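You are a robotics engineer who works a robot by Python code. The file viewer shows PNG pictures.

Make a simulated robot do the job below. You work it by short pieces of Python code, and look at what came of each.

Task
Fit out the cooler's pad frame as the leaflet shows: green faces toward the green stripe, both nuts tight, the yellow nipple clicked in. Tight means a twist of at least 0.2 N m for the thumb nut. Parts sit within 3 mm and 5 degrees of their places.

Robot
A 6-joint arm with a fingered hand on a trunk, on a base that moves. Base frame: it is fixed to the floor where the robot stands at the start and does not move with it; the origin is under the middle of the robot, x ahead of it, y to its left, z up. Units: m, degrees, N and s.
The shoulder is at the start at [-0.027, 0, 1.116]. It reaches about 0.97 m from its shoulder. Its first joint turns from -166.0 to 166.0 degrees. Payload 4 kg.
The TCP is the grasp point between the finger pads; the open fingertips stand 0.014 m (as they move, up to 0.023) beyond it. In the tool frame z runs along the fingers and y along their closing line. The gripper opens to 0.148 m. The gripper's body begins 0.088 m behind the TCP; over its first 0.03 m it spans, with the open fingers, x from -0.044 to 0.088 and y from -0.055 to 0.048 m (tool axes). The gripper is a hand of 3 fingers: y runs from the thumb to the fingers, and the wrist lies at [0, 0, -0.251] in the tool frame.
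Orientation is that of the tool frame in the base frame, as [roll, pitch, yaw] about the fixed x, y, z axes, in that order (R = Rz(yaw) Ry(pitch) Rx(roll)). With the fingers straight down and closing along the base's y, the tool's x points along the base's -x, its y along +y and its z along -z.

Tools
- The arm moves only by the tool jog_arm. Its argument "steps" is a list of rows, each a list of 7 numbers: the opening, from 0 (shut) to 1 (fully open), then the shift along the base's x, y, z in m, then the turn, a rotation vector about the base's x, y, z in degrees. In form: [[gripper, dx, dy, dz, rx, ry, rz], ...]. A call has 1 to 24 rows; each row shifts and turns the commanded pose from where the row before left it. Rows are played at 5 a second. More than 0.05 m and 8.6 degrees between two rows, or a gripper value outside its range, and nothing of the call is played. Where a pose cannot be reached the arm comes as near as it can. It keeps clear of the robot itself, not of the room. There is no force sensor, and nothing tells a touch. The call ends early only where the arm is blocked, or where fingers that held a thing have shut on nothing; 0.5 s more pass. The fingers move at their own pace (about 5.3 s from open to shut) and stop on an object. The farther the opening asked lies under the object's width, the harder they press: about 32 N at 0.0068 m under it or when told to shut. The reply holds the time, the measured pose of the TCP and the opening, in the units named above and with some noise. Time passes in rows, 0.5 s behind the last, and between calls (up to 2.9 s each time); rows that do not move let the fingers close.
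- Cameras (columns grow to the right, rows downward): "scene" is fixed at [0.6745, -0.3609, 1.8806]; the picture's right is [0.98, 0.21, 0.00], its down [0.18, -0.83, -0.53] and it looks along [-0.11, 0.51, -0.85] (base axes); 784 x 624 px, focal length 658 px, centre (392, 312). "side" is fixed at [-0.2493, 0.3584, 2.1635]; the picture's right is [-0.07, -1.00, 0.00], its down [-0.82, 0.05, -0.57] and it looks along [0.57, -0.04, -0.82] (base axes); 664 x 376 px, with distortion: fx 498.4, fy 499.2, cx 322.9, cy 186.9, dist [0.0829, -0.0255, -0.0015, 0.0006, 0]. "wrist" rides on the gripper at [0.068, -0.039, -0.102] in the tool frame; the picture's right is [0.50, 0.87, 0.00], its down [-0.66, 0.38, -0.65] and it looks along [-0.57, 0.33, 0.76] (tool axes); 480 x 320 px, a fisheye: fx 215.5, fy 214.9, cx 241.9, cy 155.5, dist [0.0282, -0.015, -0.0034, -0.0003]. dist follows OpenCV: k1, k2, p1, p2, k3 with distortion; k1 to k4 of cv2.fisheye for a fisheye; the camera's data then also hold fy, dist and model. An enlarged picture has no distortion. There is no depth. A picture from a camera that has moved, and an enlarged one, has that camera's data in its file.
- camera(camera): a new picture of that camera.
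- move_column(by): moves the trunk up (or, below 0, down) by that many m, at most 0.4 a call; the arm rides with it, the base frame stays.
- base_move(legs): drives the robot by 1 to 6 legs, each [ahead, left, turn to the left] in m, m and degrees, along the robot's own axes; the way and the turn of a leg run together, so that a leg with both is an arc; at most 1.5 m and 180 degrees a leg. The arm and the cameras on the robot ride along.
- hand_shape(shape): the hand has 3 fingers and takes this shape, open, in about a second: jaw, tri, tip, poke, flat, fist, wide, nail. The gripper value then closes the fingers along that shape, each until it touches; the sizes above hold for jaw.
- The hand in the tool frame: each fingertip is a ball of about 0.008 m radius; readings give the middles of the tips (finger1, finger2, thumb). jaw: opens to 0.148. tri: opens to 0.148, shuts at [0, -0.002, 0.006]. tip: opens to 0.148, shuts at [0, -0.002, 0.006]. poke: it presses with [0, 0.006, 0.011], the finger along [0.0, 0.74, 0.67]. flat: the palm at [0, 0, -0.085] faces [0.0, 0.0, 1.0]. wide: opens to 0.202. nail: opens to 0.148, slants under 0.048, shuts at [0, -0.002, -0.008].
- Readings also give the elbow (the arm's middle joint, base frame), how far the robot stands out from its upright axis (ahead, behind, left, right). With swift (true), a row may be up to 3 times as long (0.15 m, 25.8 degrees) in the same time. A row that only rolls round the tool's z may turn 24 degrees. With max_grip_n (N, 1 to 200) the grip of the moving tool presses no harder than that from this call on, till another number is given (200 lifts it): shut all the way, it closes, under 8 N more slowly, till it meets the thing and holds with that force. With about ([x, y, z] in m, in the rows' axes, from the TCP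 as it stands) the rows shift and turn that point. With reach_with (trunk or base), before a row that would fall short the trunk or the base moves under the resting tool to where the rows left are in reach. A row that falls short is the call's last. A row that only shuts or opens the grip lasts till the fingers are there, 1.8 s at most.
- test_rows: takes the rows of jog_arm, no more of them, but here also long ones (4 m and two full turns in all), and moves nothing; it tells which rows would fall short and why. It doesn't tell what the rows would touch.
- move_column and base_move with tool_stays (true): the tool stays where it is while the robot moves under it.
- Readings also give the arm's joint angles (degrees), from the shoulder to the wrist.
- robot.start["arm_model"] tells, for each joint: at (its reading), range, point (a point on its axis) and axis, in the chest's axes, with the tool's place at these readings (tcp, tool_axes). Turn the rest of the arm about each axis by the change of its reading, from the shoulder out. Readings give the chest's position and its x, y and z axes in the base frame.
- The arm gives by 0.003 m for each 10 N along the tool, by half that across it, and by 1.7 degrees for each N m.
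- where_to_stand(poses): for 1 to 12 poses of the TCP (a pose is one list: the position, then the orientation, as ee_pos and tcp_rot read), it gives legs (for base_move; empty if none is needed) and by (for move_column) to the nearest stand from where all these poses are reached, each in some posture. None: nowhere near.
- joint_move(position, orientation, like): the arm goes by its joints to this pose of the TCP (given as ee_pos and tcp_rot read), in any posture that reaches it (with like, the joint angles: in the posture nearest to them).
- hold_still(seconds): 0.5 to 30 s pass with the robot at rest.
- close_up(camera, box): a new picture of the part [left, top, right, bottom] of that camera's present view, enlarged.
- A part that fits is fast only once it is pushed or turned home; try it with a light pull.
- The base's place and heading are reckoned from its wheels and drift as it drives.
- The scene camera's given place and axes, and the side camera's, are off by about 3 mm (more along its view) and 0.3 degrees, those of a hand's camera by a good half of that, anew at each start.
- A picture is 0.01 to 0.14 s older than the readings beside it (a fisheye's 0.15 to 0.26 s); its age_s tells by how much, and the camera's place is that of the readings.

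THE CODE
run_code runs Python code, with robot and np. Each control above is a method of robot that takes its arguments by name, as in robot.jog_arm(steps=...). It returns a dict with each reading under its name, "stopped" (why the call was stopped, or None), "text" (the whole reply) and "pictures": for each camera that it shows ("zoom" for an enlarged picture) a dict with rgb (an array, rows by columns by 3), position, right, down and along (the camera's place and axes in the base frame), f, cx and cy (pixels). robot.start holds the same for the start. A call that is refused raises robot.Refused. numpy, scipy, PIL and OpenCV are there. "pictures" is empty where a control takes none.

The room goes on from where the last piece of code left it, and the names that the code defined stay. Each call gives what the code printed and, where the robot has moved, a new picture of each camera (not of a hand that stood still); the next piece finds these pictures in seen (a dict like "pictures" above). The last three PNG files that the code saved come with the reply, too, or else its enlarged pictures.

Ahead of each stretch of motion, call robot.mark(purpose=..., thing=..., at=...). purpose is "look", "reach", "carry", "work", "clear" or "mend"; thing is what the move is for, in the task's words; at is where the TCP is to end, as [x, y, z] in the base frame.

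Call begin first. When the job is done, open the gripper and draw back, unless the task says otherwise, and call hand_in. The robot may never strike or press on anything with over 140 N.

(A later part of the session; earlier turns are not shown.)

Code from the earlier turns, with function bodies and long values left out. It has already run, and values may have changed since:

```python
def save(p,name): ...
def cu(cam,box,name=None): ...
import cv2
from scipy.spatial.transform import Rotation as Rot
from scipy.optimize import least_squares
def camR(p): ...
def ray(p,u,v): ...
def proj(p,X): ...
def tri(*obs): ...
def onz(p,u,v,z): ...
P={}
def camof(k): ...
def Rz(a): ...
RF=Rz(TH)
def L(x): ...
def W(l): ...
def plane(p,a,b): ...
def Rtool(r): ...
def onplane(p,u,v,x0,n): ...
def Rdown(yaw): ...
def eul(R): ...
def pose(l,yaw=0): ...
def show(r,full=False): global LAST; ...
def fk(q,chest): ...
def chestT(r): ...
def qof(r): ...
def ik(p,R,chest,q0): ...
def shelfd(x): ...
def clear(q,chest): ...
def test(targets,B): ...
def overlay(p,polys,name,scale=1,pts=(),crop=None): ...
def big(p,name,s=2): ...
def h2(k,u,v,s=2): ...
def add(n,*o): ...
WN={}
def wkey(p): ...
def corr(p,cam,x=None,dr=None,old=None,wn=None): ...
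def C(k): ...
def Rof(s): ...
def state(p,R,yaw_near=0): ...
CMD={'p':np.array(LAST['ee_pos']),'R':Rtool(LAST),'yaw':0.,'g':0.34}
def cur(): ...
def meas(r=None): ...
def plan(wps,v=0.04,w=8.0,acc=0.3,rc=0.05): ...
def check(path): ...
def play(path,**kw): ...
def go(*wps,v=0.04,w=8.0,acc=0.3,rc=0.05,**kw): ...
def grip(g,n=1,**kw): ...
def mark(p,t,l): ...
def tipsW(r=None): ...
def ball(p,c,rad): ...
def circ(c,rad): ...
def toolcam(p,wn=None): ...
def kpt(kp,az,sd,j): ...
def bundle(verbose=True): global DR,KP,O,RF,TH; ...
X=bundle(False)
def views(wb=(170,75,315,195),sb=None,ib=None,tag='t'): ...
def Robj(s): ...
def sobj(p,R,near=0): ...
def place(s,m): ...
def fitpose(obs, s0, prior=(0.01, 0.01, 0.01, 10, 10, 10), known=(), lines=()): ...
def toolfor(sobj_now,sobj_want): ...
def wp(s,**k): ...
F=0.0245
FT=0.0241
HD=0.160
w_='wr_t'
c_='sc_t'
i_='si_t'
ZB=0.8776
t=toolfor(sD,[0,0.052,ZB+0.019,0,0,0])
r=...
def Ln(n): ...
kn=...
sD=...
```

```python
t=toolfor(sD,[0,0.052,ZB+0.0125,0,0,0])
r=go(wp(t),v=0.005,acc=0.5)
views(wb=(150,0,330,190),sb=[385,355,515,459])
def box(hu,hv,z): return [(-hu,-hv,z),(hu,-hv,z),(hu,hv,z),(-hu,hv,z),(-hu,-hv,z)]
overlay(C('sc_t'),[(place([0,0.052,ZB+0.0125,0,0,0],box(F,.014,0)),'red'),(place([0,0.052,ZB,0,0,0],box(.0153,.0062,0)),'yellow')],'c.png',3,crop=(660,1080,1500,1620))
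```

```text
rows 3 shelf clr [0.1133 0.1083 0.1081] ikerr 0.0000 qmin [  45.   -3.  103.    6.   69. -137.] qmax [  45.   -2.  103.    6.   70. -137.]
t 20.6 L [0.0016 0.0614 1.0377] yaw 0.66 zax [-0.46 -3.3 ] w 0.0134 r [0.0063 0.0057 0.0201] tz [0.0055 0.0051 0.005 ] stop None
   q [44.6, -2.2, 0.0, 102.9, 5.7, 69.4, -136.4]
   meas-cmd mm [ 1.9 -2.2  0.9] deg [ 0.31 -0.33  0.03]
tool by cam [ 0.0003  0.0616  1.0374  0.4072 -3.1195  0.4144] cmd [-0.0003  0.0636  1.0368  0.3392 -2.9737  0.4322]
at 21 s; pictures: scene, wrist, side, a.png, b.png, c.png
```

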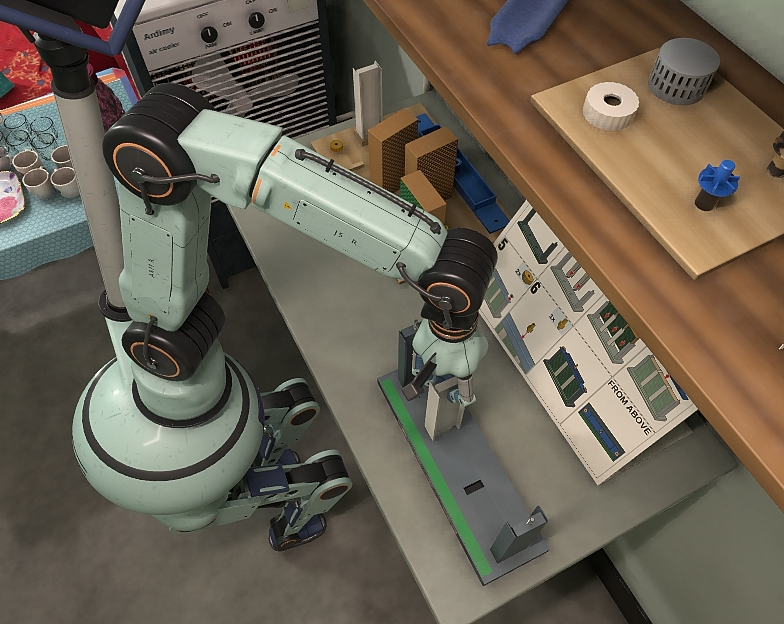

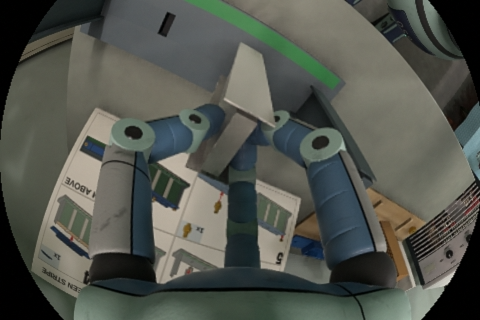

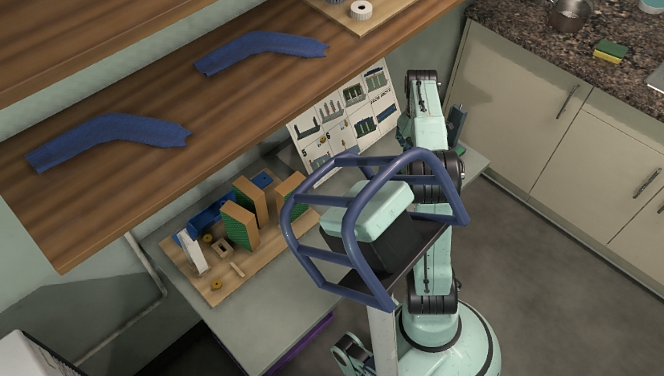

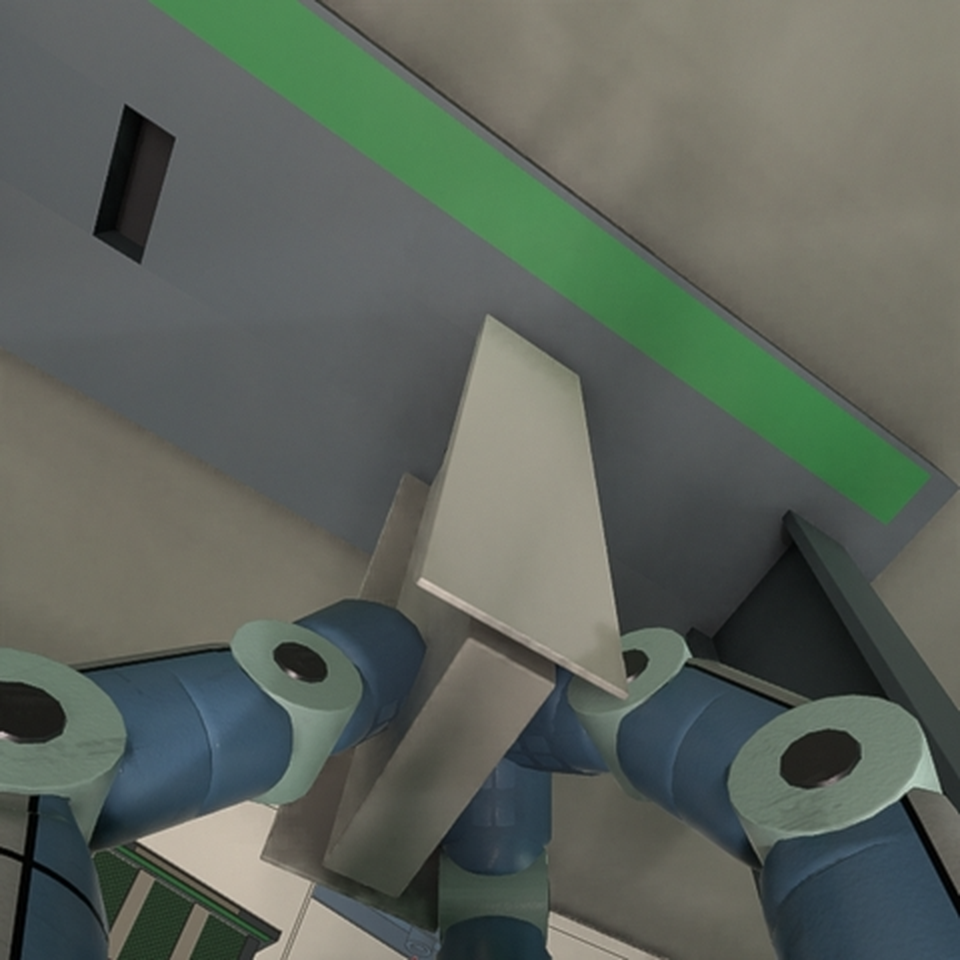

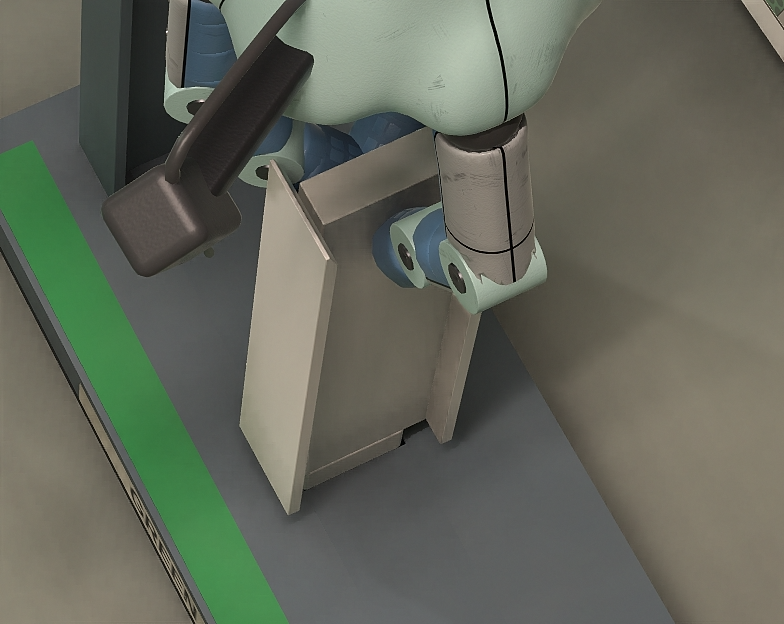

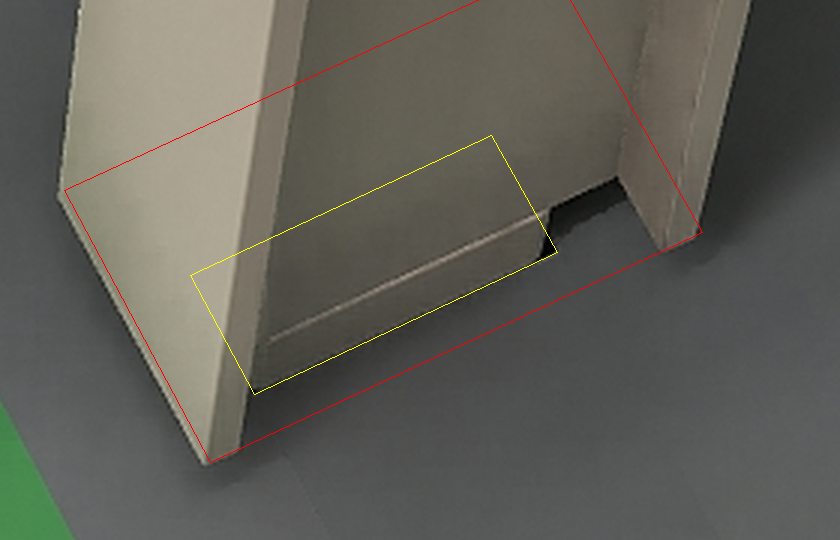

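```python
mark('work','first divider of the pad frame',cur()[:3]+[0,0,-0.015])
r=go(dict(d=[0.0003,0.0002,-0.002]),dict(d=[0,0,-0.013]),v=0.003,acc=0.5,rc=0.001);print(r['fingertips'])
views(wb=(150,0,330,190),sb=[385,355,515,459])
overlay(C('sc_t'),[(place([0,0.052,ZB,0,0,0],box(F,.014,0)),'red'),(place([0,0.052,ZB,0,0,0],box(FT,.014,HD)),'yellow')],'c.png',2,crop=(400,250,1100,1150))
```

```text
rows 7 shelf clr [0.116  0.112  0.1118] ikerr 0.0000 qmin [  44.   -2.  103.    6.   67. -137.] qmax [  45.   -2.  105.    6.   69. -136.]
t 22.2 L [-0.0004  0.0631  1.0238] yaw 0.65 zax [-0.36 -3.3 ] w 0.0134 r [0.0063 0.0057 0.0201] tz [0.0055 0.0051 0.005 ] stop None
   q [44.3, -1.7, 0.0, 104.5, 5.7, 67.3, -136.3]
   meas-cmd mm [-0.4 -0.7  2. ] deg [ 0.3  -0.33 -0.07]
[[0.0052, 0.0036, 0.0055], [-0.0048, 0.0031, 0.0051], [-0.0001, -0.0201, 0.005]]
tool by cam [-0.0008  0.0632  1.0235  0.5533 -3.3145  0.5327] cmd [ 0.      0.0638  1.0218  0.3392 -2.9737  0.4322]
at 22 s; pictures: scene, wrist, side, a.png, b.png, c.png
```

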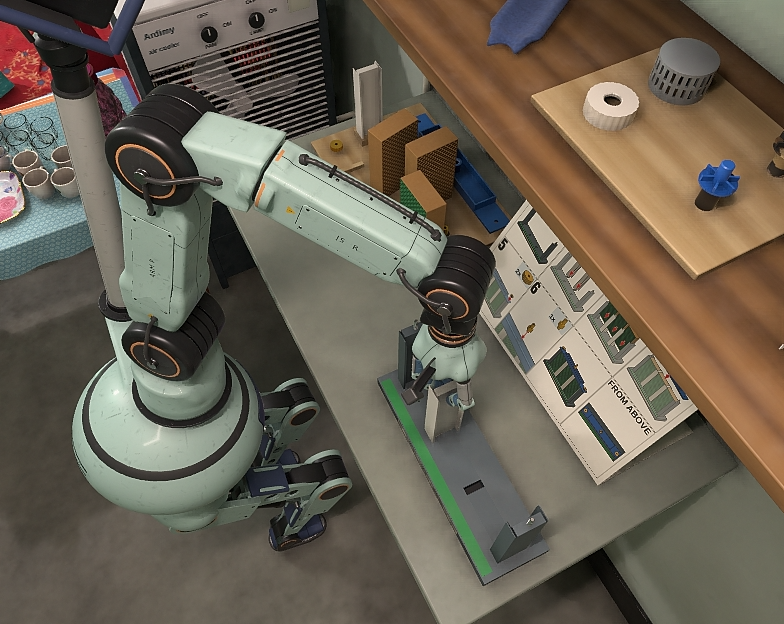

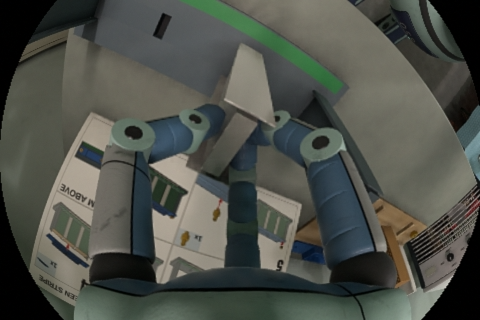

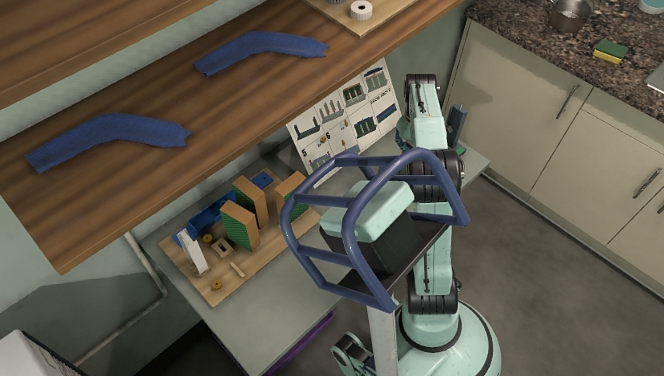

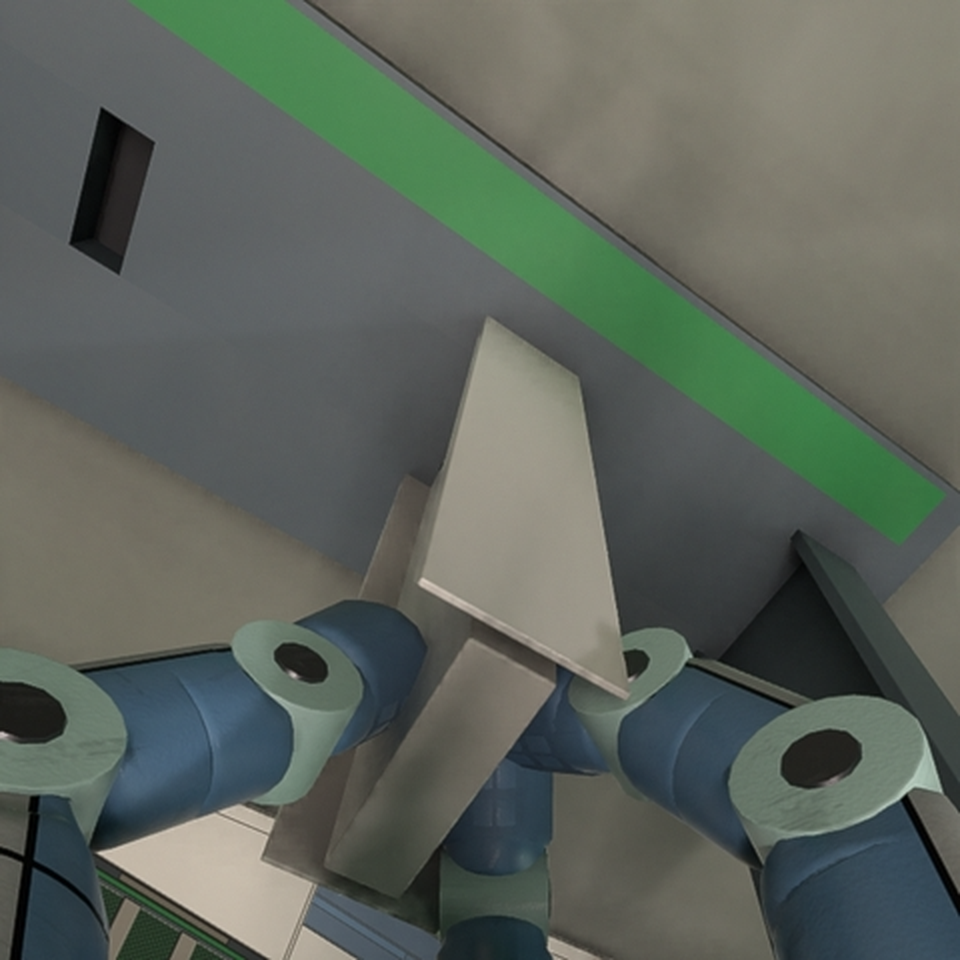

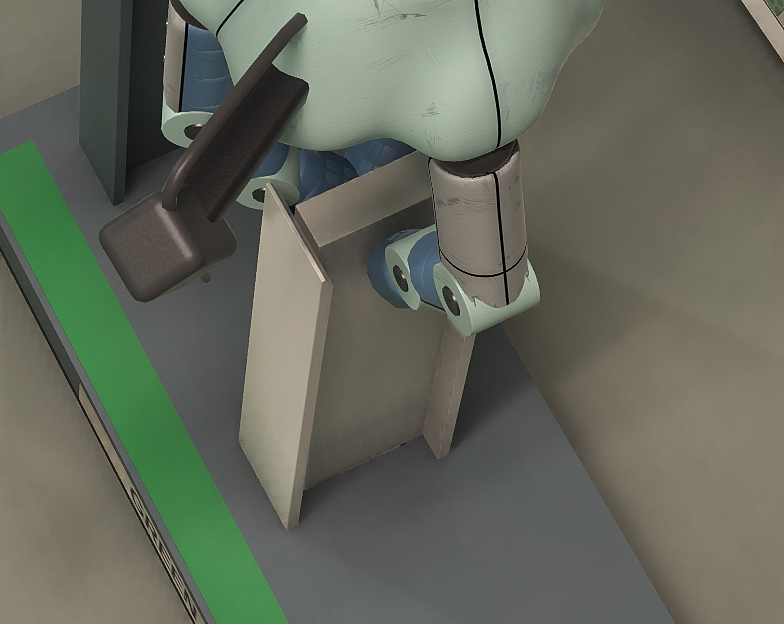

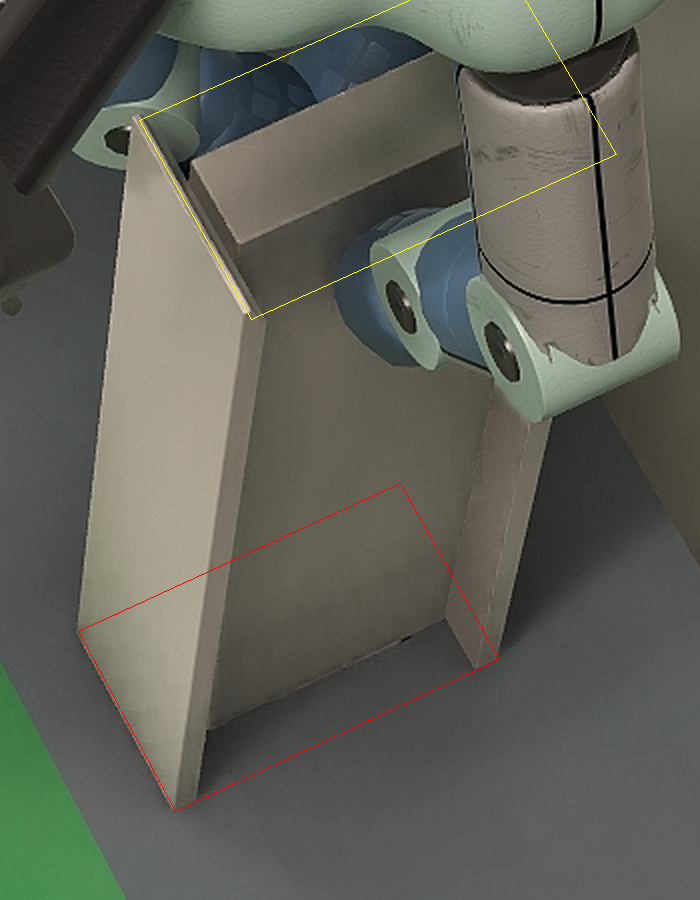

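```python
def shift(a,b,box):
    l,t,r_,bt=box
    A=cv2.cvtColor(a['rgb'],cv2.COLOR_RGB2GRAY).astype(np.float32);B=cv2.cvtColor(b['rgb'],cv2.COLOR_RGB2GRAY).astype(np.float32)
    m=cv2.matchTemplate(B,A[t:bt,l:r_],cv2.TM_CCOEFF_NORMED);_,mx,_,(x,y)=cv2.minMaxLoc(m)
    sub=lambda a,b,c:0.5*(a-c)/(a-2*b+c)
    return np.round([x+sub(*m[y,x-1:x+2])-l,y+sub(*m[y-1:y+2,x])-t,mx],2)
a0=P['sc_t']
r=go(dict(z=1.018),v=0.003,acc=0.5)
a1=cu('scene',[385,355,515,459]);print(shift(a0,a1,(265,490,315,540)),shift(a0,a1,(300,220,350,290)))
r=go(dict(z=1.0255),v=0.003,acc=0.5)
a2=cu('scene',[385,355,515,459],'a.png');print(shift(a0,a2,(265,490,315,540)),shift(a0,a2,(300,220,350,290)))
```

```text
rows 3 shelf clr [0.1258 0.124  0.1237] ikerr 0.0000 qmin [  44.   -2.  105.    6.   66. -136.] qmax [  44.   -2.  106.    6.   67. -136.]
t 23.1 L [0.0002 0.0622 1.0233] yaw 0.56 zax [-0.47 -3.4 ] w 0.0138 r [0.0063 0.0057 0.0201] tz [0.0055 0.0051 0.005 ] stop None
   q [44.2, -1.7, 0.0, 104.7, 5.6, 66.8, -136.3]
   meas-cmd mm [ 0.1 -1.6  5.3] deg [ 0.21 -0.43  0.04]
[0.03 0.03 1.  ] [0.92 1.96 0.99]
rows 4 shelf clr [0.1226 0.1201 0.1199] ikerr 0.0000 qmin [  44.   -2.  105.    6.   67. -136.] qmax [  44.   -2.  105.    6.   68. -136.]
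t 24.3 L [0.0001 0.0626 1.025 ] yaw 0.56 zax [-0.57 -3.1 ] w 0.0138 r [0.0063 0.0057 0.0201] tz [0.0055 0.0051 0.005 ] stop None
   q [44.3, -1.8, 0.0, 104.3, 5.7, 67.5, -136.3]
   meas-cmd mm [ 0.1 -1.2 -0.5] deg [ 0.21 -0.13  0.14]
[-0.8  -3.84  0.98] [-0.12 -4.59  0.98]
at 24 s; pictures: scene, wrist, side, a.png
```

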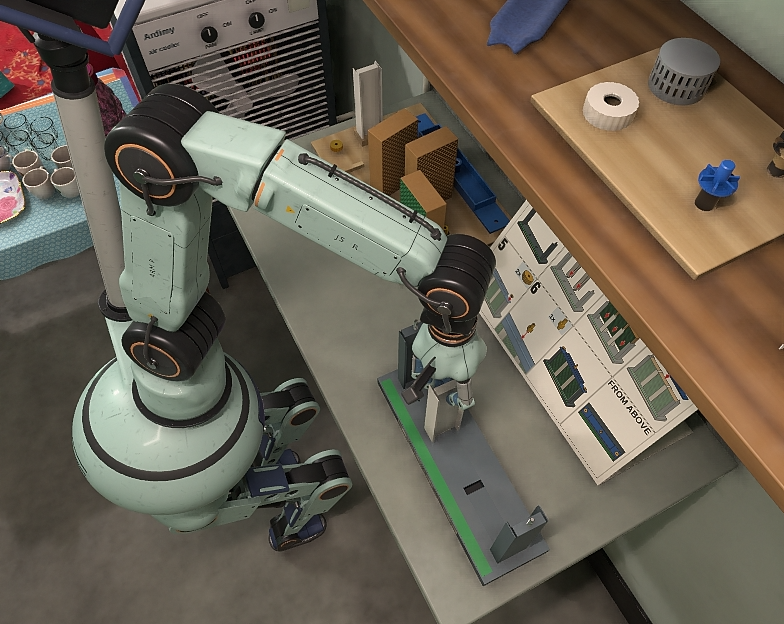

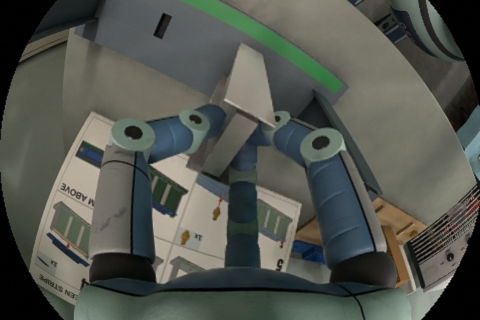

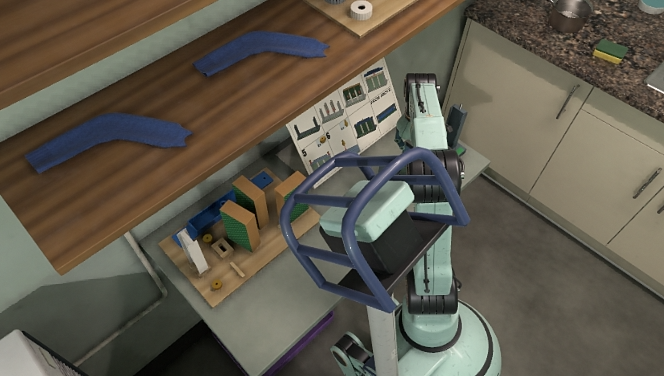

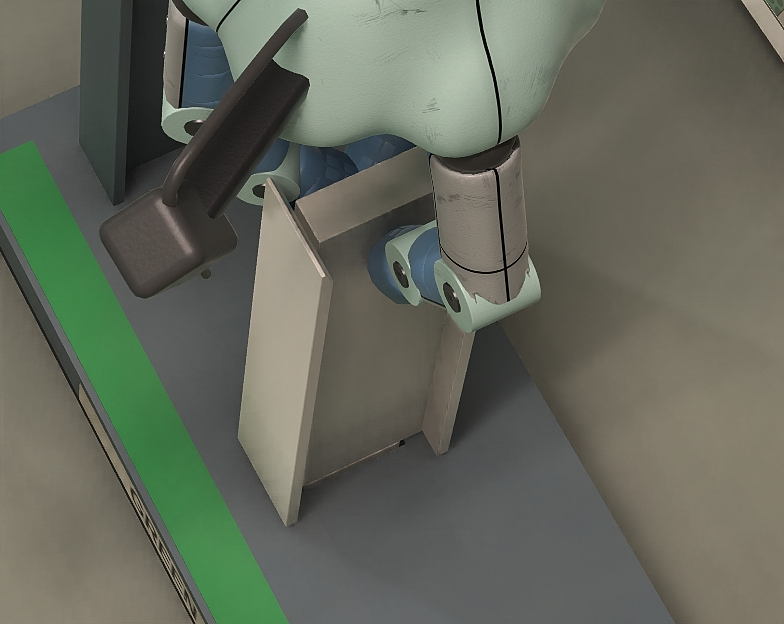

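```python
r=go(dict(z=1.021),v=0.003,acc=0.5)
mark('clear','first divider of the pad frame',[0,0.063,1.075])
r=grip(0.31,1)
a3=cu('scene',[385,355,515,459]);print(shift(a0,a3,(265,490,315,540)),shift(a0,a3,(300,220,350,290)))
dA=np.mean([Ln('dA'+c) for c in '1234'],0);print(dA,[Ln('dA'+c) for c in '1234'])
```

```text
rows 3 shelf clr [0.1234 0.121  0.1208] ikerr 0.0000 qmin [  44.   -2.  105.    6.   67. -136.] qmax [  45.   -2.  105.    6.   67. -136.]
t 25.2 L [0.0016 0.0632 1.0234] yaw 0.56 zax [-0.57 -3.2 ] w 0.0137 r [0.0063 0.0057 0.0201] tz [0.0055 0.0051 0.005 ] stop None
   q [44.3, -1.7, 0.0, 104.6, 5.7, 67.1, -136.3]
   meas-cmd mm [ 1.6 -0.6  2.4] deg [ 0.21 -0.23  0.14]
t 26.6 L [0.0008 0.0617 1.0208] yaw 0.57 zax [-0.67 -3.1 ] w 0.0481 r [0.0311 0.0315 0.0308] tz [0.005  0.0061 0.005 ] stop None
   q [44.2, -1.6, 0.0, 104.8, 5.7, 66.9, -136.3]
   meas-cmd mm [ 0.8 -2.1 -0.2] deg [ 0.21 -0.13  0.24]
[-0.84 -1.44  0.98] [0.85 2.05 0.95]
[0.1763 0.7136 1.0433] [array([0.1521, 0.7266, 1.0431]), array([0.153 , 0.6992, 1.0434]), array([0.2006, 0.7006, 1.0434]), array([0.1997, 0.7281, 1.0433])]
at 27 s; pictures: scene, wrist, side, 099_zoom.png
```

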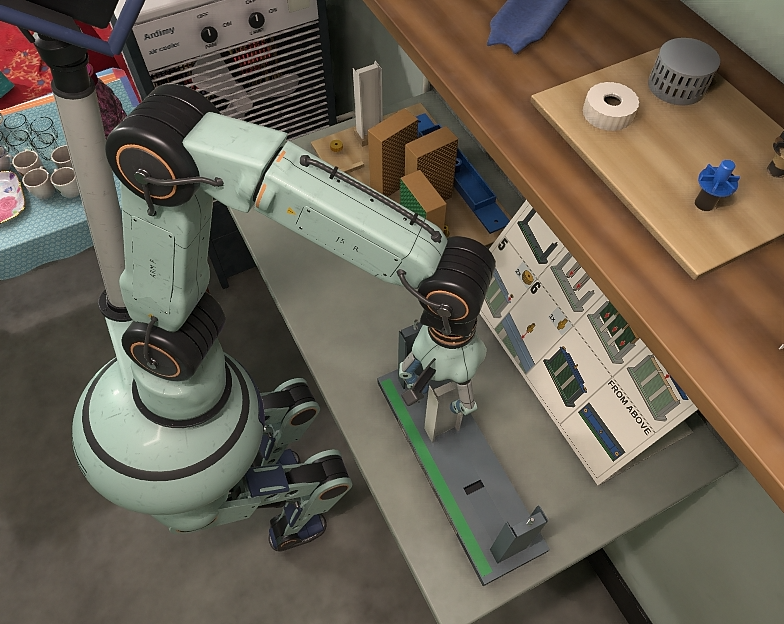

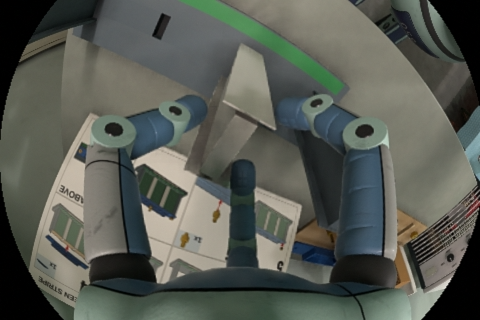

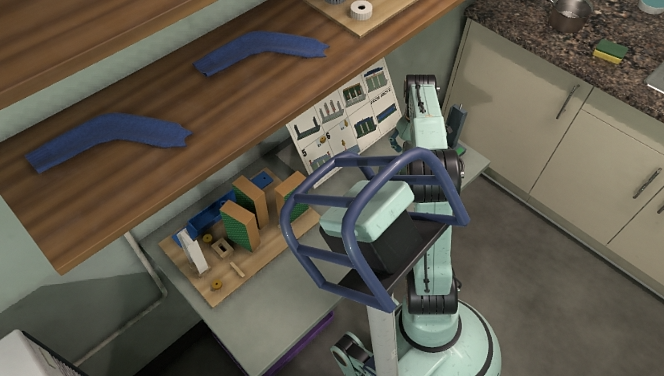

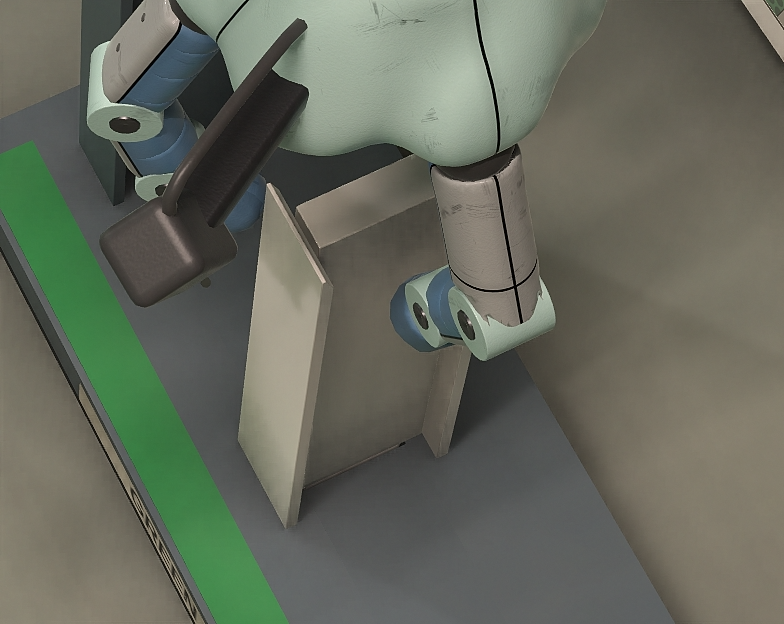

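```python
tA=[dA[0]+0.0002,dA[1]+0.0105,1.031]
mark('reach','second divider of the pad frame',tA)
r=go(dict(l=[0,0.064,1.088]),dict(l=[-0.01,0.22,1.088],a=0,b=0,g=0.34),dict(l=[0.05,0.5,1.066],yaw=1.8),dict(l=[tA[0],tA[1],1.067]),rc=[0.02,0.06,0.1],v=0.045)
r=go(dict(z=1.031,g=0.31),v=0.015)
views(wb=(150,10,330,190),sb=[315,35,445,139])
```

```text
rows 20 shelf clr [0.0458 0.0562 0.0559] ikerr 0.0000 qmin [ -42.  -19.   36.   -8.   69. -137.] qmax [ 45.  37. 111.   6.  98. -51.]
t 31.1 L [0.177  0.722  1.0675] yaw 1.93 zax [ 0.1 -0.1] w 0.0516 r [0.0314 0.0338 0.0326] tz [0.0049 0.006  0.0051] stop None
   q [-42.2, 37.2, 0.0, 35.6, -7.9, 98.6, -51.6]
   meas-cmd mm [ 0.5 -2.2  0.5] deg [ 0.13 -0.1  -0.1 ]
rows 5 shelf clr [0.0644 0.0613 0.061 ] ikerr 0.0000 qmin [-42.  35.  37.  -8.  91. -51.] qmax [-42.  37.  46.  -8.  97. -51.]
t 32.5 L [0.1767 0.7207 1.0322] yaw 1.93 zax [ 0.2  -0.09] w 0.0465 r [0.0309 0.0308 0.0306] tz [0.0051 0.0066 0.0055] stop None
   q [-41.7, 34.8, 0.0, 46.1, -7.7, 90.5, -51.1]
   meas-cmd mm [ 0.2 -3.4  1.2] deg [ 0.13 -0.09 -0.2 ]
tool by cam [ 0.1764  0.7221  1.0309  1.9407 -0.1303 -0.1318] cmd [0.1765 0.7241 1.031  1.8    0.     0.    ]
at 32 s; pictures: scene, wrist, side, a.png, b.png
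```

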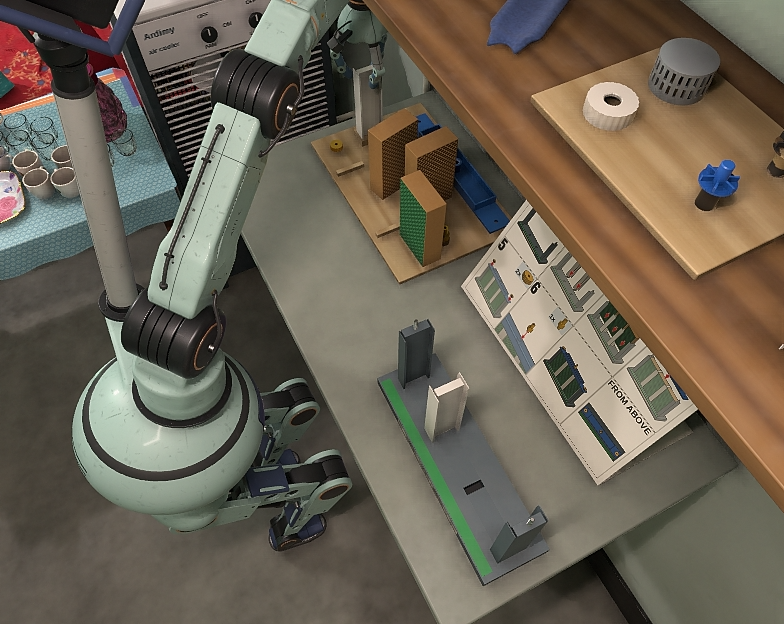

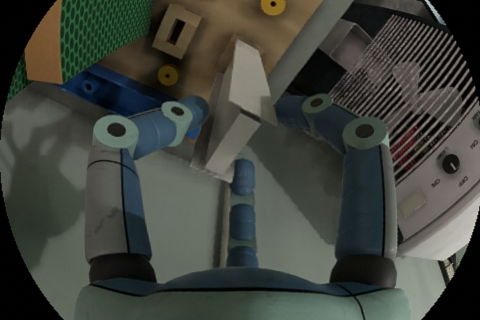

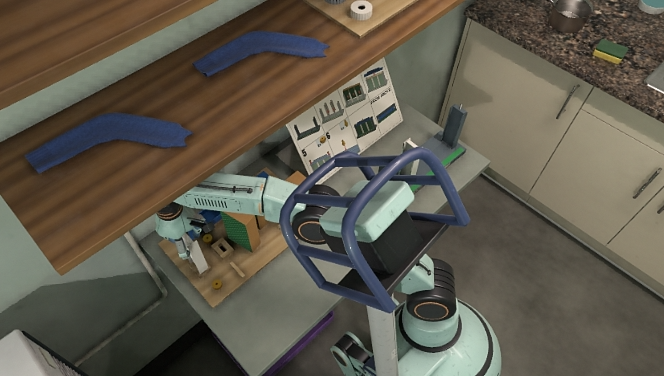

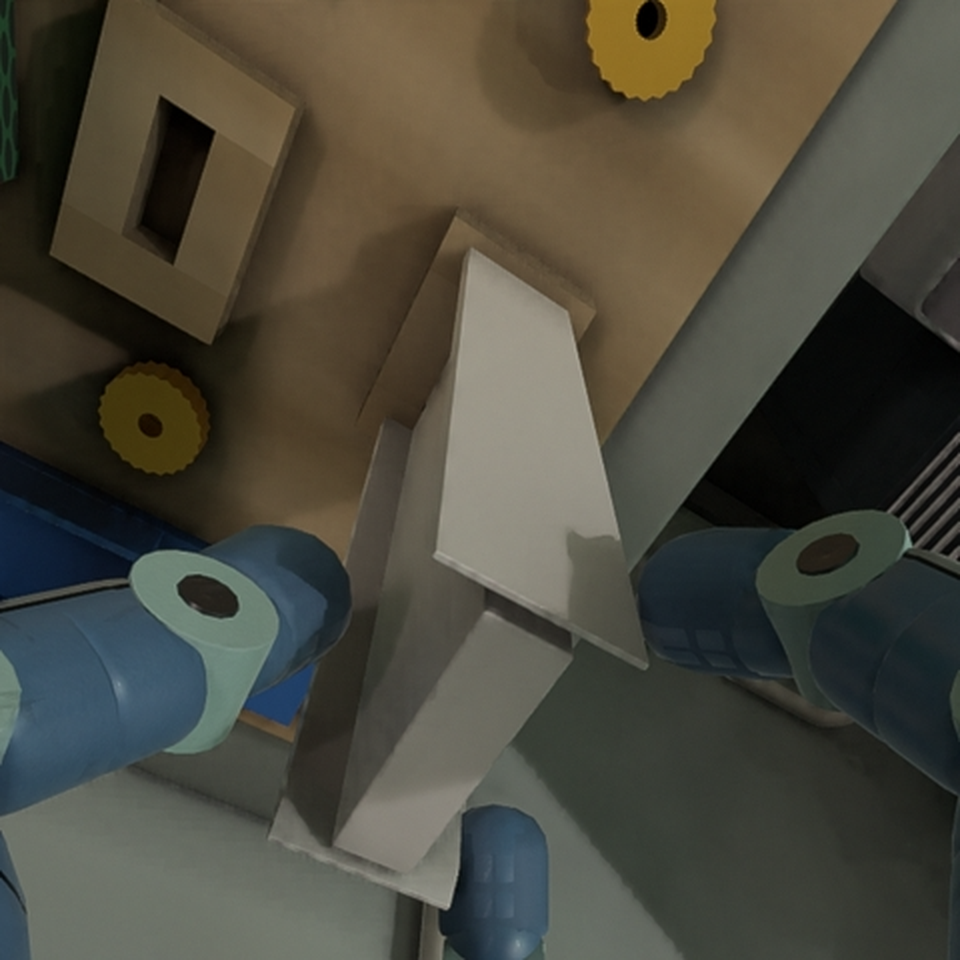

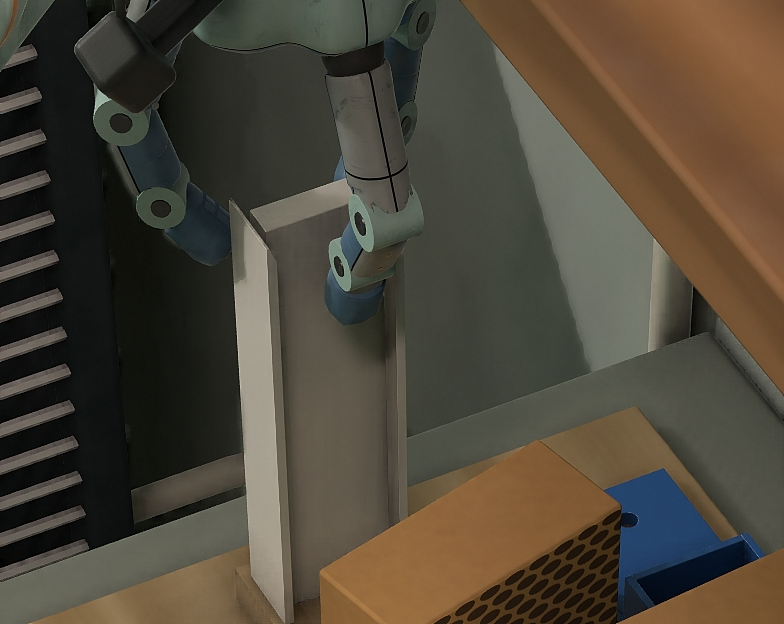

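```python
P['wr_dA']=P['wr_t']
add('nut2',h2('wr_dA',150,425),h2('si_dB',568,704),('si_div',319,139),('si_pads',83,302));add('nut1',h2('wr_dA',651.5,18.5))
for n,u,v in [('dA2',435,555),('dA1',648,669),('dA3',269,837),('dA4',449,909)]: add(n,h2('wr_dA',u,v))
P['wr_tray']=cu('wrist',[50,55,170,125])
r=play([np.append(cur()+[0,0.0015,0,0,0,0],0.29),np.append(cur()+[0,0.003,0,0,0,0],0.27),np.append(cur()+[0,0.003,0,0,0,0],0.),np.append(cur()+[0,0.003,0,0,0,0],0.)],max_grip_n=6);print(r['fingertips'])
mark('carry','second divider of the pad frame',[0,-0.042,1.023])
r=grip(0.0,2,max_grip_n=20);print(r['fingertips'])
assert 0.008<r['grip_width']<0.02
r=go(dict(z=1.058),v=0.008);print(r['fingertips'])
views(wb=(150,10,330,190),sb=[315,45,445,149],ib=[140,220,250,282])
```

```text
t 35.2 L [0.1772 0.7258 1.0319] yaw 1.93 zax [ 0.21 -0.19] w 0.013 r [0.0079 0.0056 0.0216] tz [0.0046 0.0047 0.006 ] stop None
   q [-41.9, 35.6, 0.0, 44.8, -7.8, 91.1, -50.9]
   meas-cmd mm [ 0.6 -1.4  0.9] deg [ 0.13 -0.19 -0.21]
[[0.0066, 0.0044, 0.0046], [-0.0051, 0.0024, 0.0047], [0.0006, -0.0216, 0.006]]
t 35.8 L [0.1772 0.7254 1.0319] yaw 2.03 zax [ 0.21 -0.29] w 0.0108 r [0.0058 0.0056 0.0191] tz [0.005  0.0047 0.0061] stop None
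   q [-42.0, 35.6, 0.0, 44.7, -7.9, 91.2, -50.8]
   meas-cmd mm [ 0.6 -1.7  0.9] deg [ 0.23 -0.29 -0.21]
[[0.0048, 0.0033, 0.005], [-0.0051, 0.0024, 0.0047], [0.0007, -0.0191, 0.0061]]
rows 6 shelf clr [0.0691 0.0663 0.066 ] ikerr 0.0000 qmin [-42.  36.  38.  -8.  91. -51.] qmax [-42.  37.  44.  -8.  97. -51.]
t 37.5 L [0.178  0.7264 1.0589] yaw 2.03 zax [0.2  0.01] w 0.0108 r [0.0058 0.0054 0.0191] tz [0.005  0.005  0.0061] stop None
   q [-42.3, 37.3, 0.0, 37.0, -7.9, 97.1, -51.3]
   meas-cmd mm [ 1.5 -0.8  0.9] deg [ 0.23  0.01 -0.2 ]
[[0.0048, 0.0033, 0.005], [-0.005, 0.0021, 0.005], [0.0007, -0.0191, 0.0061]]
tool by cam [ 0.178   0.7264  1.0584  1.98   -0.1114 -0.1803] cmd [0.1765 0.7271 1.058  1.8    0.     0.    ]
at 37 s; pictures: scene, wrist, side, a.png, b.png, c.png
```

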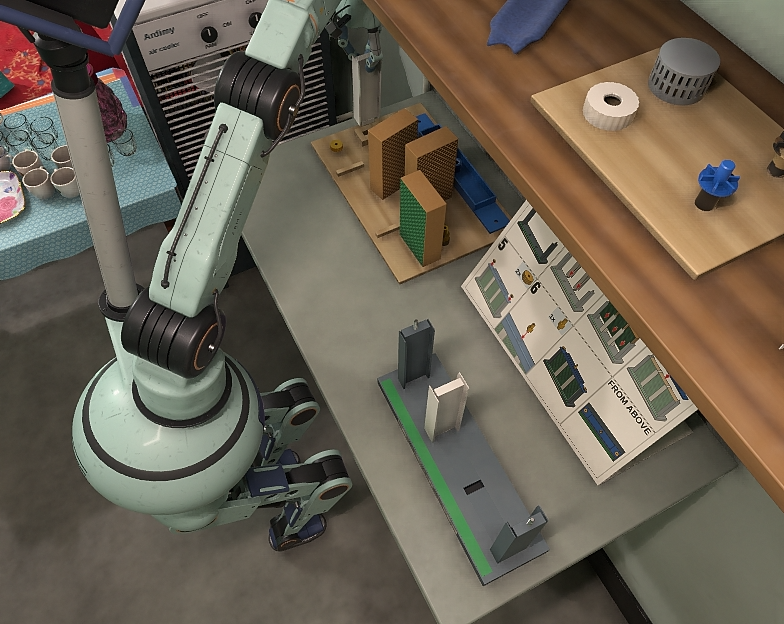

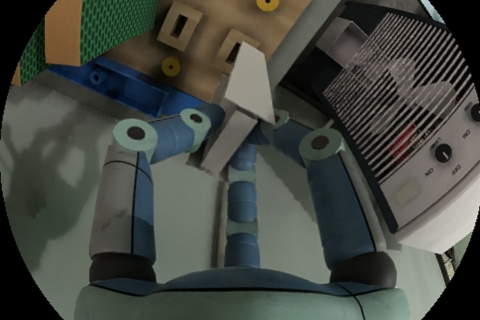

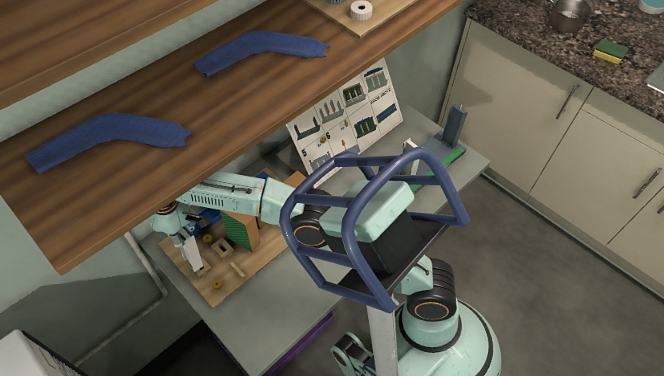

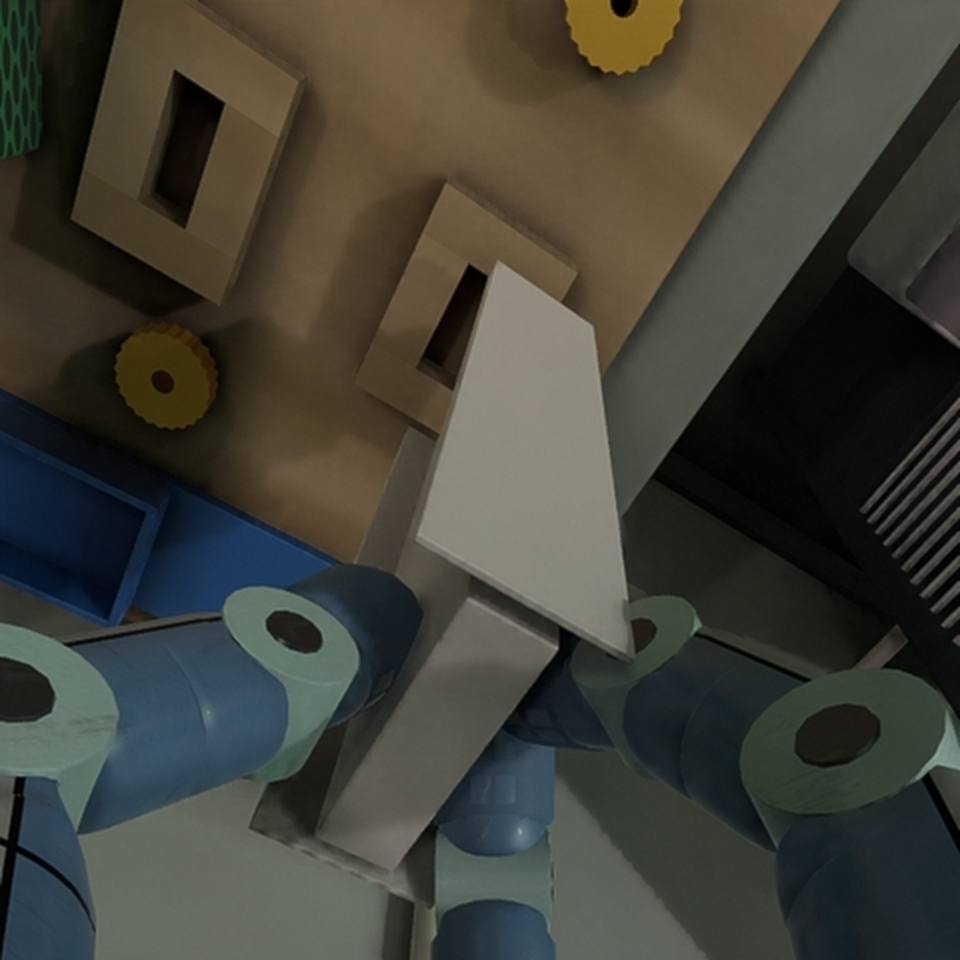

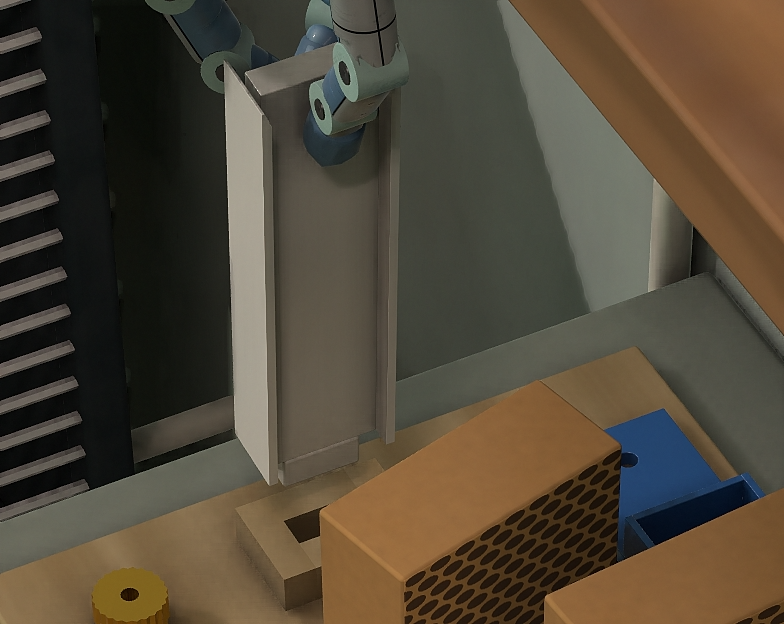

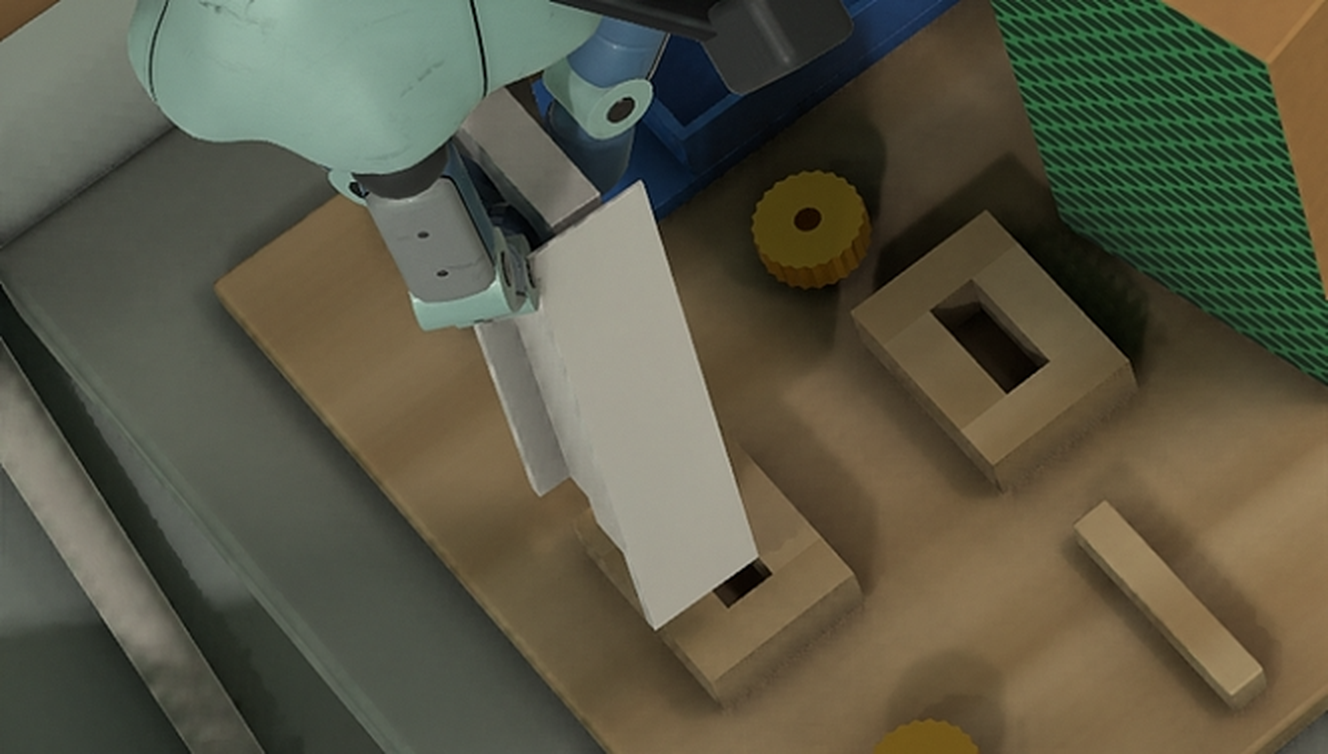

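```python
sD=fitpose([((-FT,-.014,HD),h2(w_,417,540)),((-FT,.014,HD),h2(w_,634,660)),((FT,-.014,HD),h2(w_,249,827)),((-F,-.014,0),h2(w_,498,261)),((-F,.014,0),h2(w_,594,326)),((F,-.014,0),h2(w_,408,428)),
((-FT,.014,HD),(c_,224,61)),((-F,.014,0),(c_,235,436)),((-F,-.014,0),(c_,269,486)),((F,-.014,0),(c_,394.5,441)),((-FT,-.014,HD),h2(i_,642,180)),((-F,-.014,0),h2(i_,759,557)),((-F,.014,0),h2(i_,655,630))],[0.177,0.726,0.91,1.6,3,0])
t=toolfor(sD,[0,-0.0515,ZB+0.016,0,0,0]);print(t)
r=go(dict(l=[0.02,0.68,1.058]),dict(l=[-0.082,0.23,1.058],yaw=t[3],a=t[4],b=t[5]),dict(l=[-0.078,t[1]-0.003,1.054]),wp(t),v=0.045,acc=0.25,rc=[0.06,0.08,0.04]);print(r['fingertips'])
views(wb=(150,0,330,190),sb=[420,405,550,509])
```

```text
pose [0.1766 0.7249 0.9106 1.5982 3.4089 0.2876] sd [0.0002 0.0002 0.0002 0.2429 0.0857 0.0821] 
 wn [ 0.0443 -0.6452 -0.2272] [ 0.0719 -0.0571  0.0292] 
 res [-0.8 -1.8  0.1  0.6  0.9 -0.6  0.2 -1.4  0.5 -0.7 -1.1  3.9  1.5 -1.7 -0.2 -2.4  0.6  0.9  0.5  1.3 -0.1  1.2  0.8  0.4  1.1  1.1]
[-0.0004 -0.0405  1.0406  0.2018 -3.4155 -0.1924]
rows 25 shelf clr [0.0597 0.0663 0.066 ] ikerr 0.0000 qmin [ -49.  -30.   43.   -9.   70. -154.] qmax [ 62.  34. 125.   9.  94. -41.]
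t 40.6 L [-0.0562  0.3427  1.0613] yaw 0.61 zax [ 0.42 -2.19] w 0.0108 r [0.0058 0.0061 0.0191] tz [0.005  0.005  0.0061] stop None
   q [-4.7, -29.0, 0.0, 123.0, -3.3, 74.6, -85.2]
   meas-cmd mm [-0.2 -1.8  3.3] deg [ 0.01  0.35 -0.28]
t 43.5 L [ 0.001  -0.0414  1.0421] yaw 0.12 zax [ 0.11 -3.5 ] w 0.0105 r [0.0058 0.0061 0.0185] tz [0.005  0.005  0.0054] stop None
   q [54.3, 9.4, 0.0, 88.5, 7.5, 72.6, -145.8]
   meas-cmd mm [ 1.5 -0.9  1.5] deg [-0.07 -0.08  0.08]
[[0.0048, 0.0033, 0.005], [-0.0055, 0.0026, 0.005], [0.0, -0.0185, 0.0054]]
tool by cam [ 0.0005 -0.0412  1.0412  0.1808 -3.4639 -0.1655] cmd [-0.0004 -0.0405  1.0406  0.2018 -3.4155 -0.1924]
at 43 s; pictures: scene, wrist, side, a.png, b.png
```

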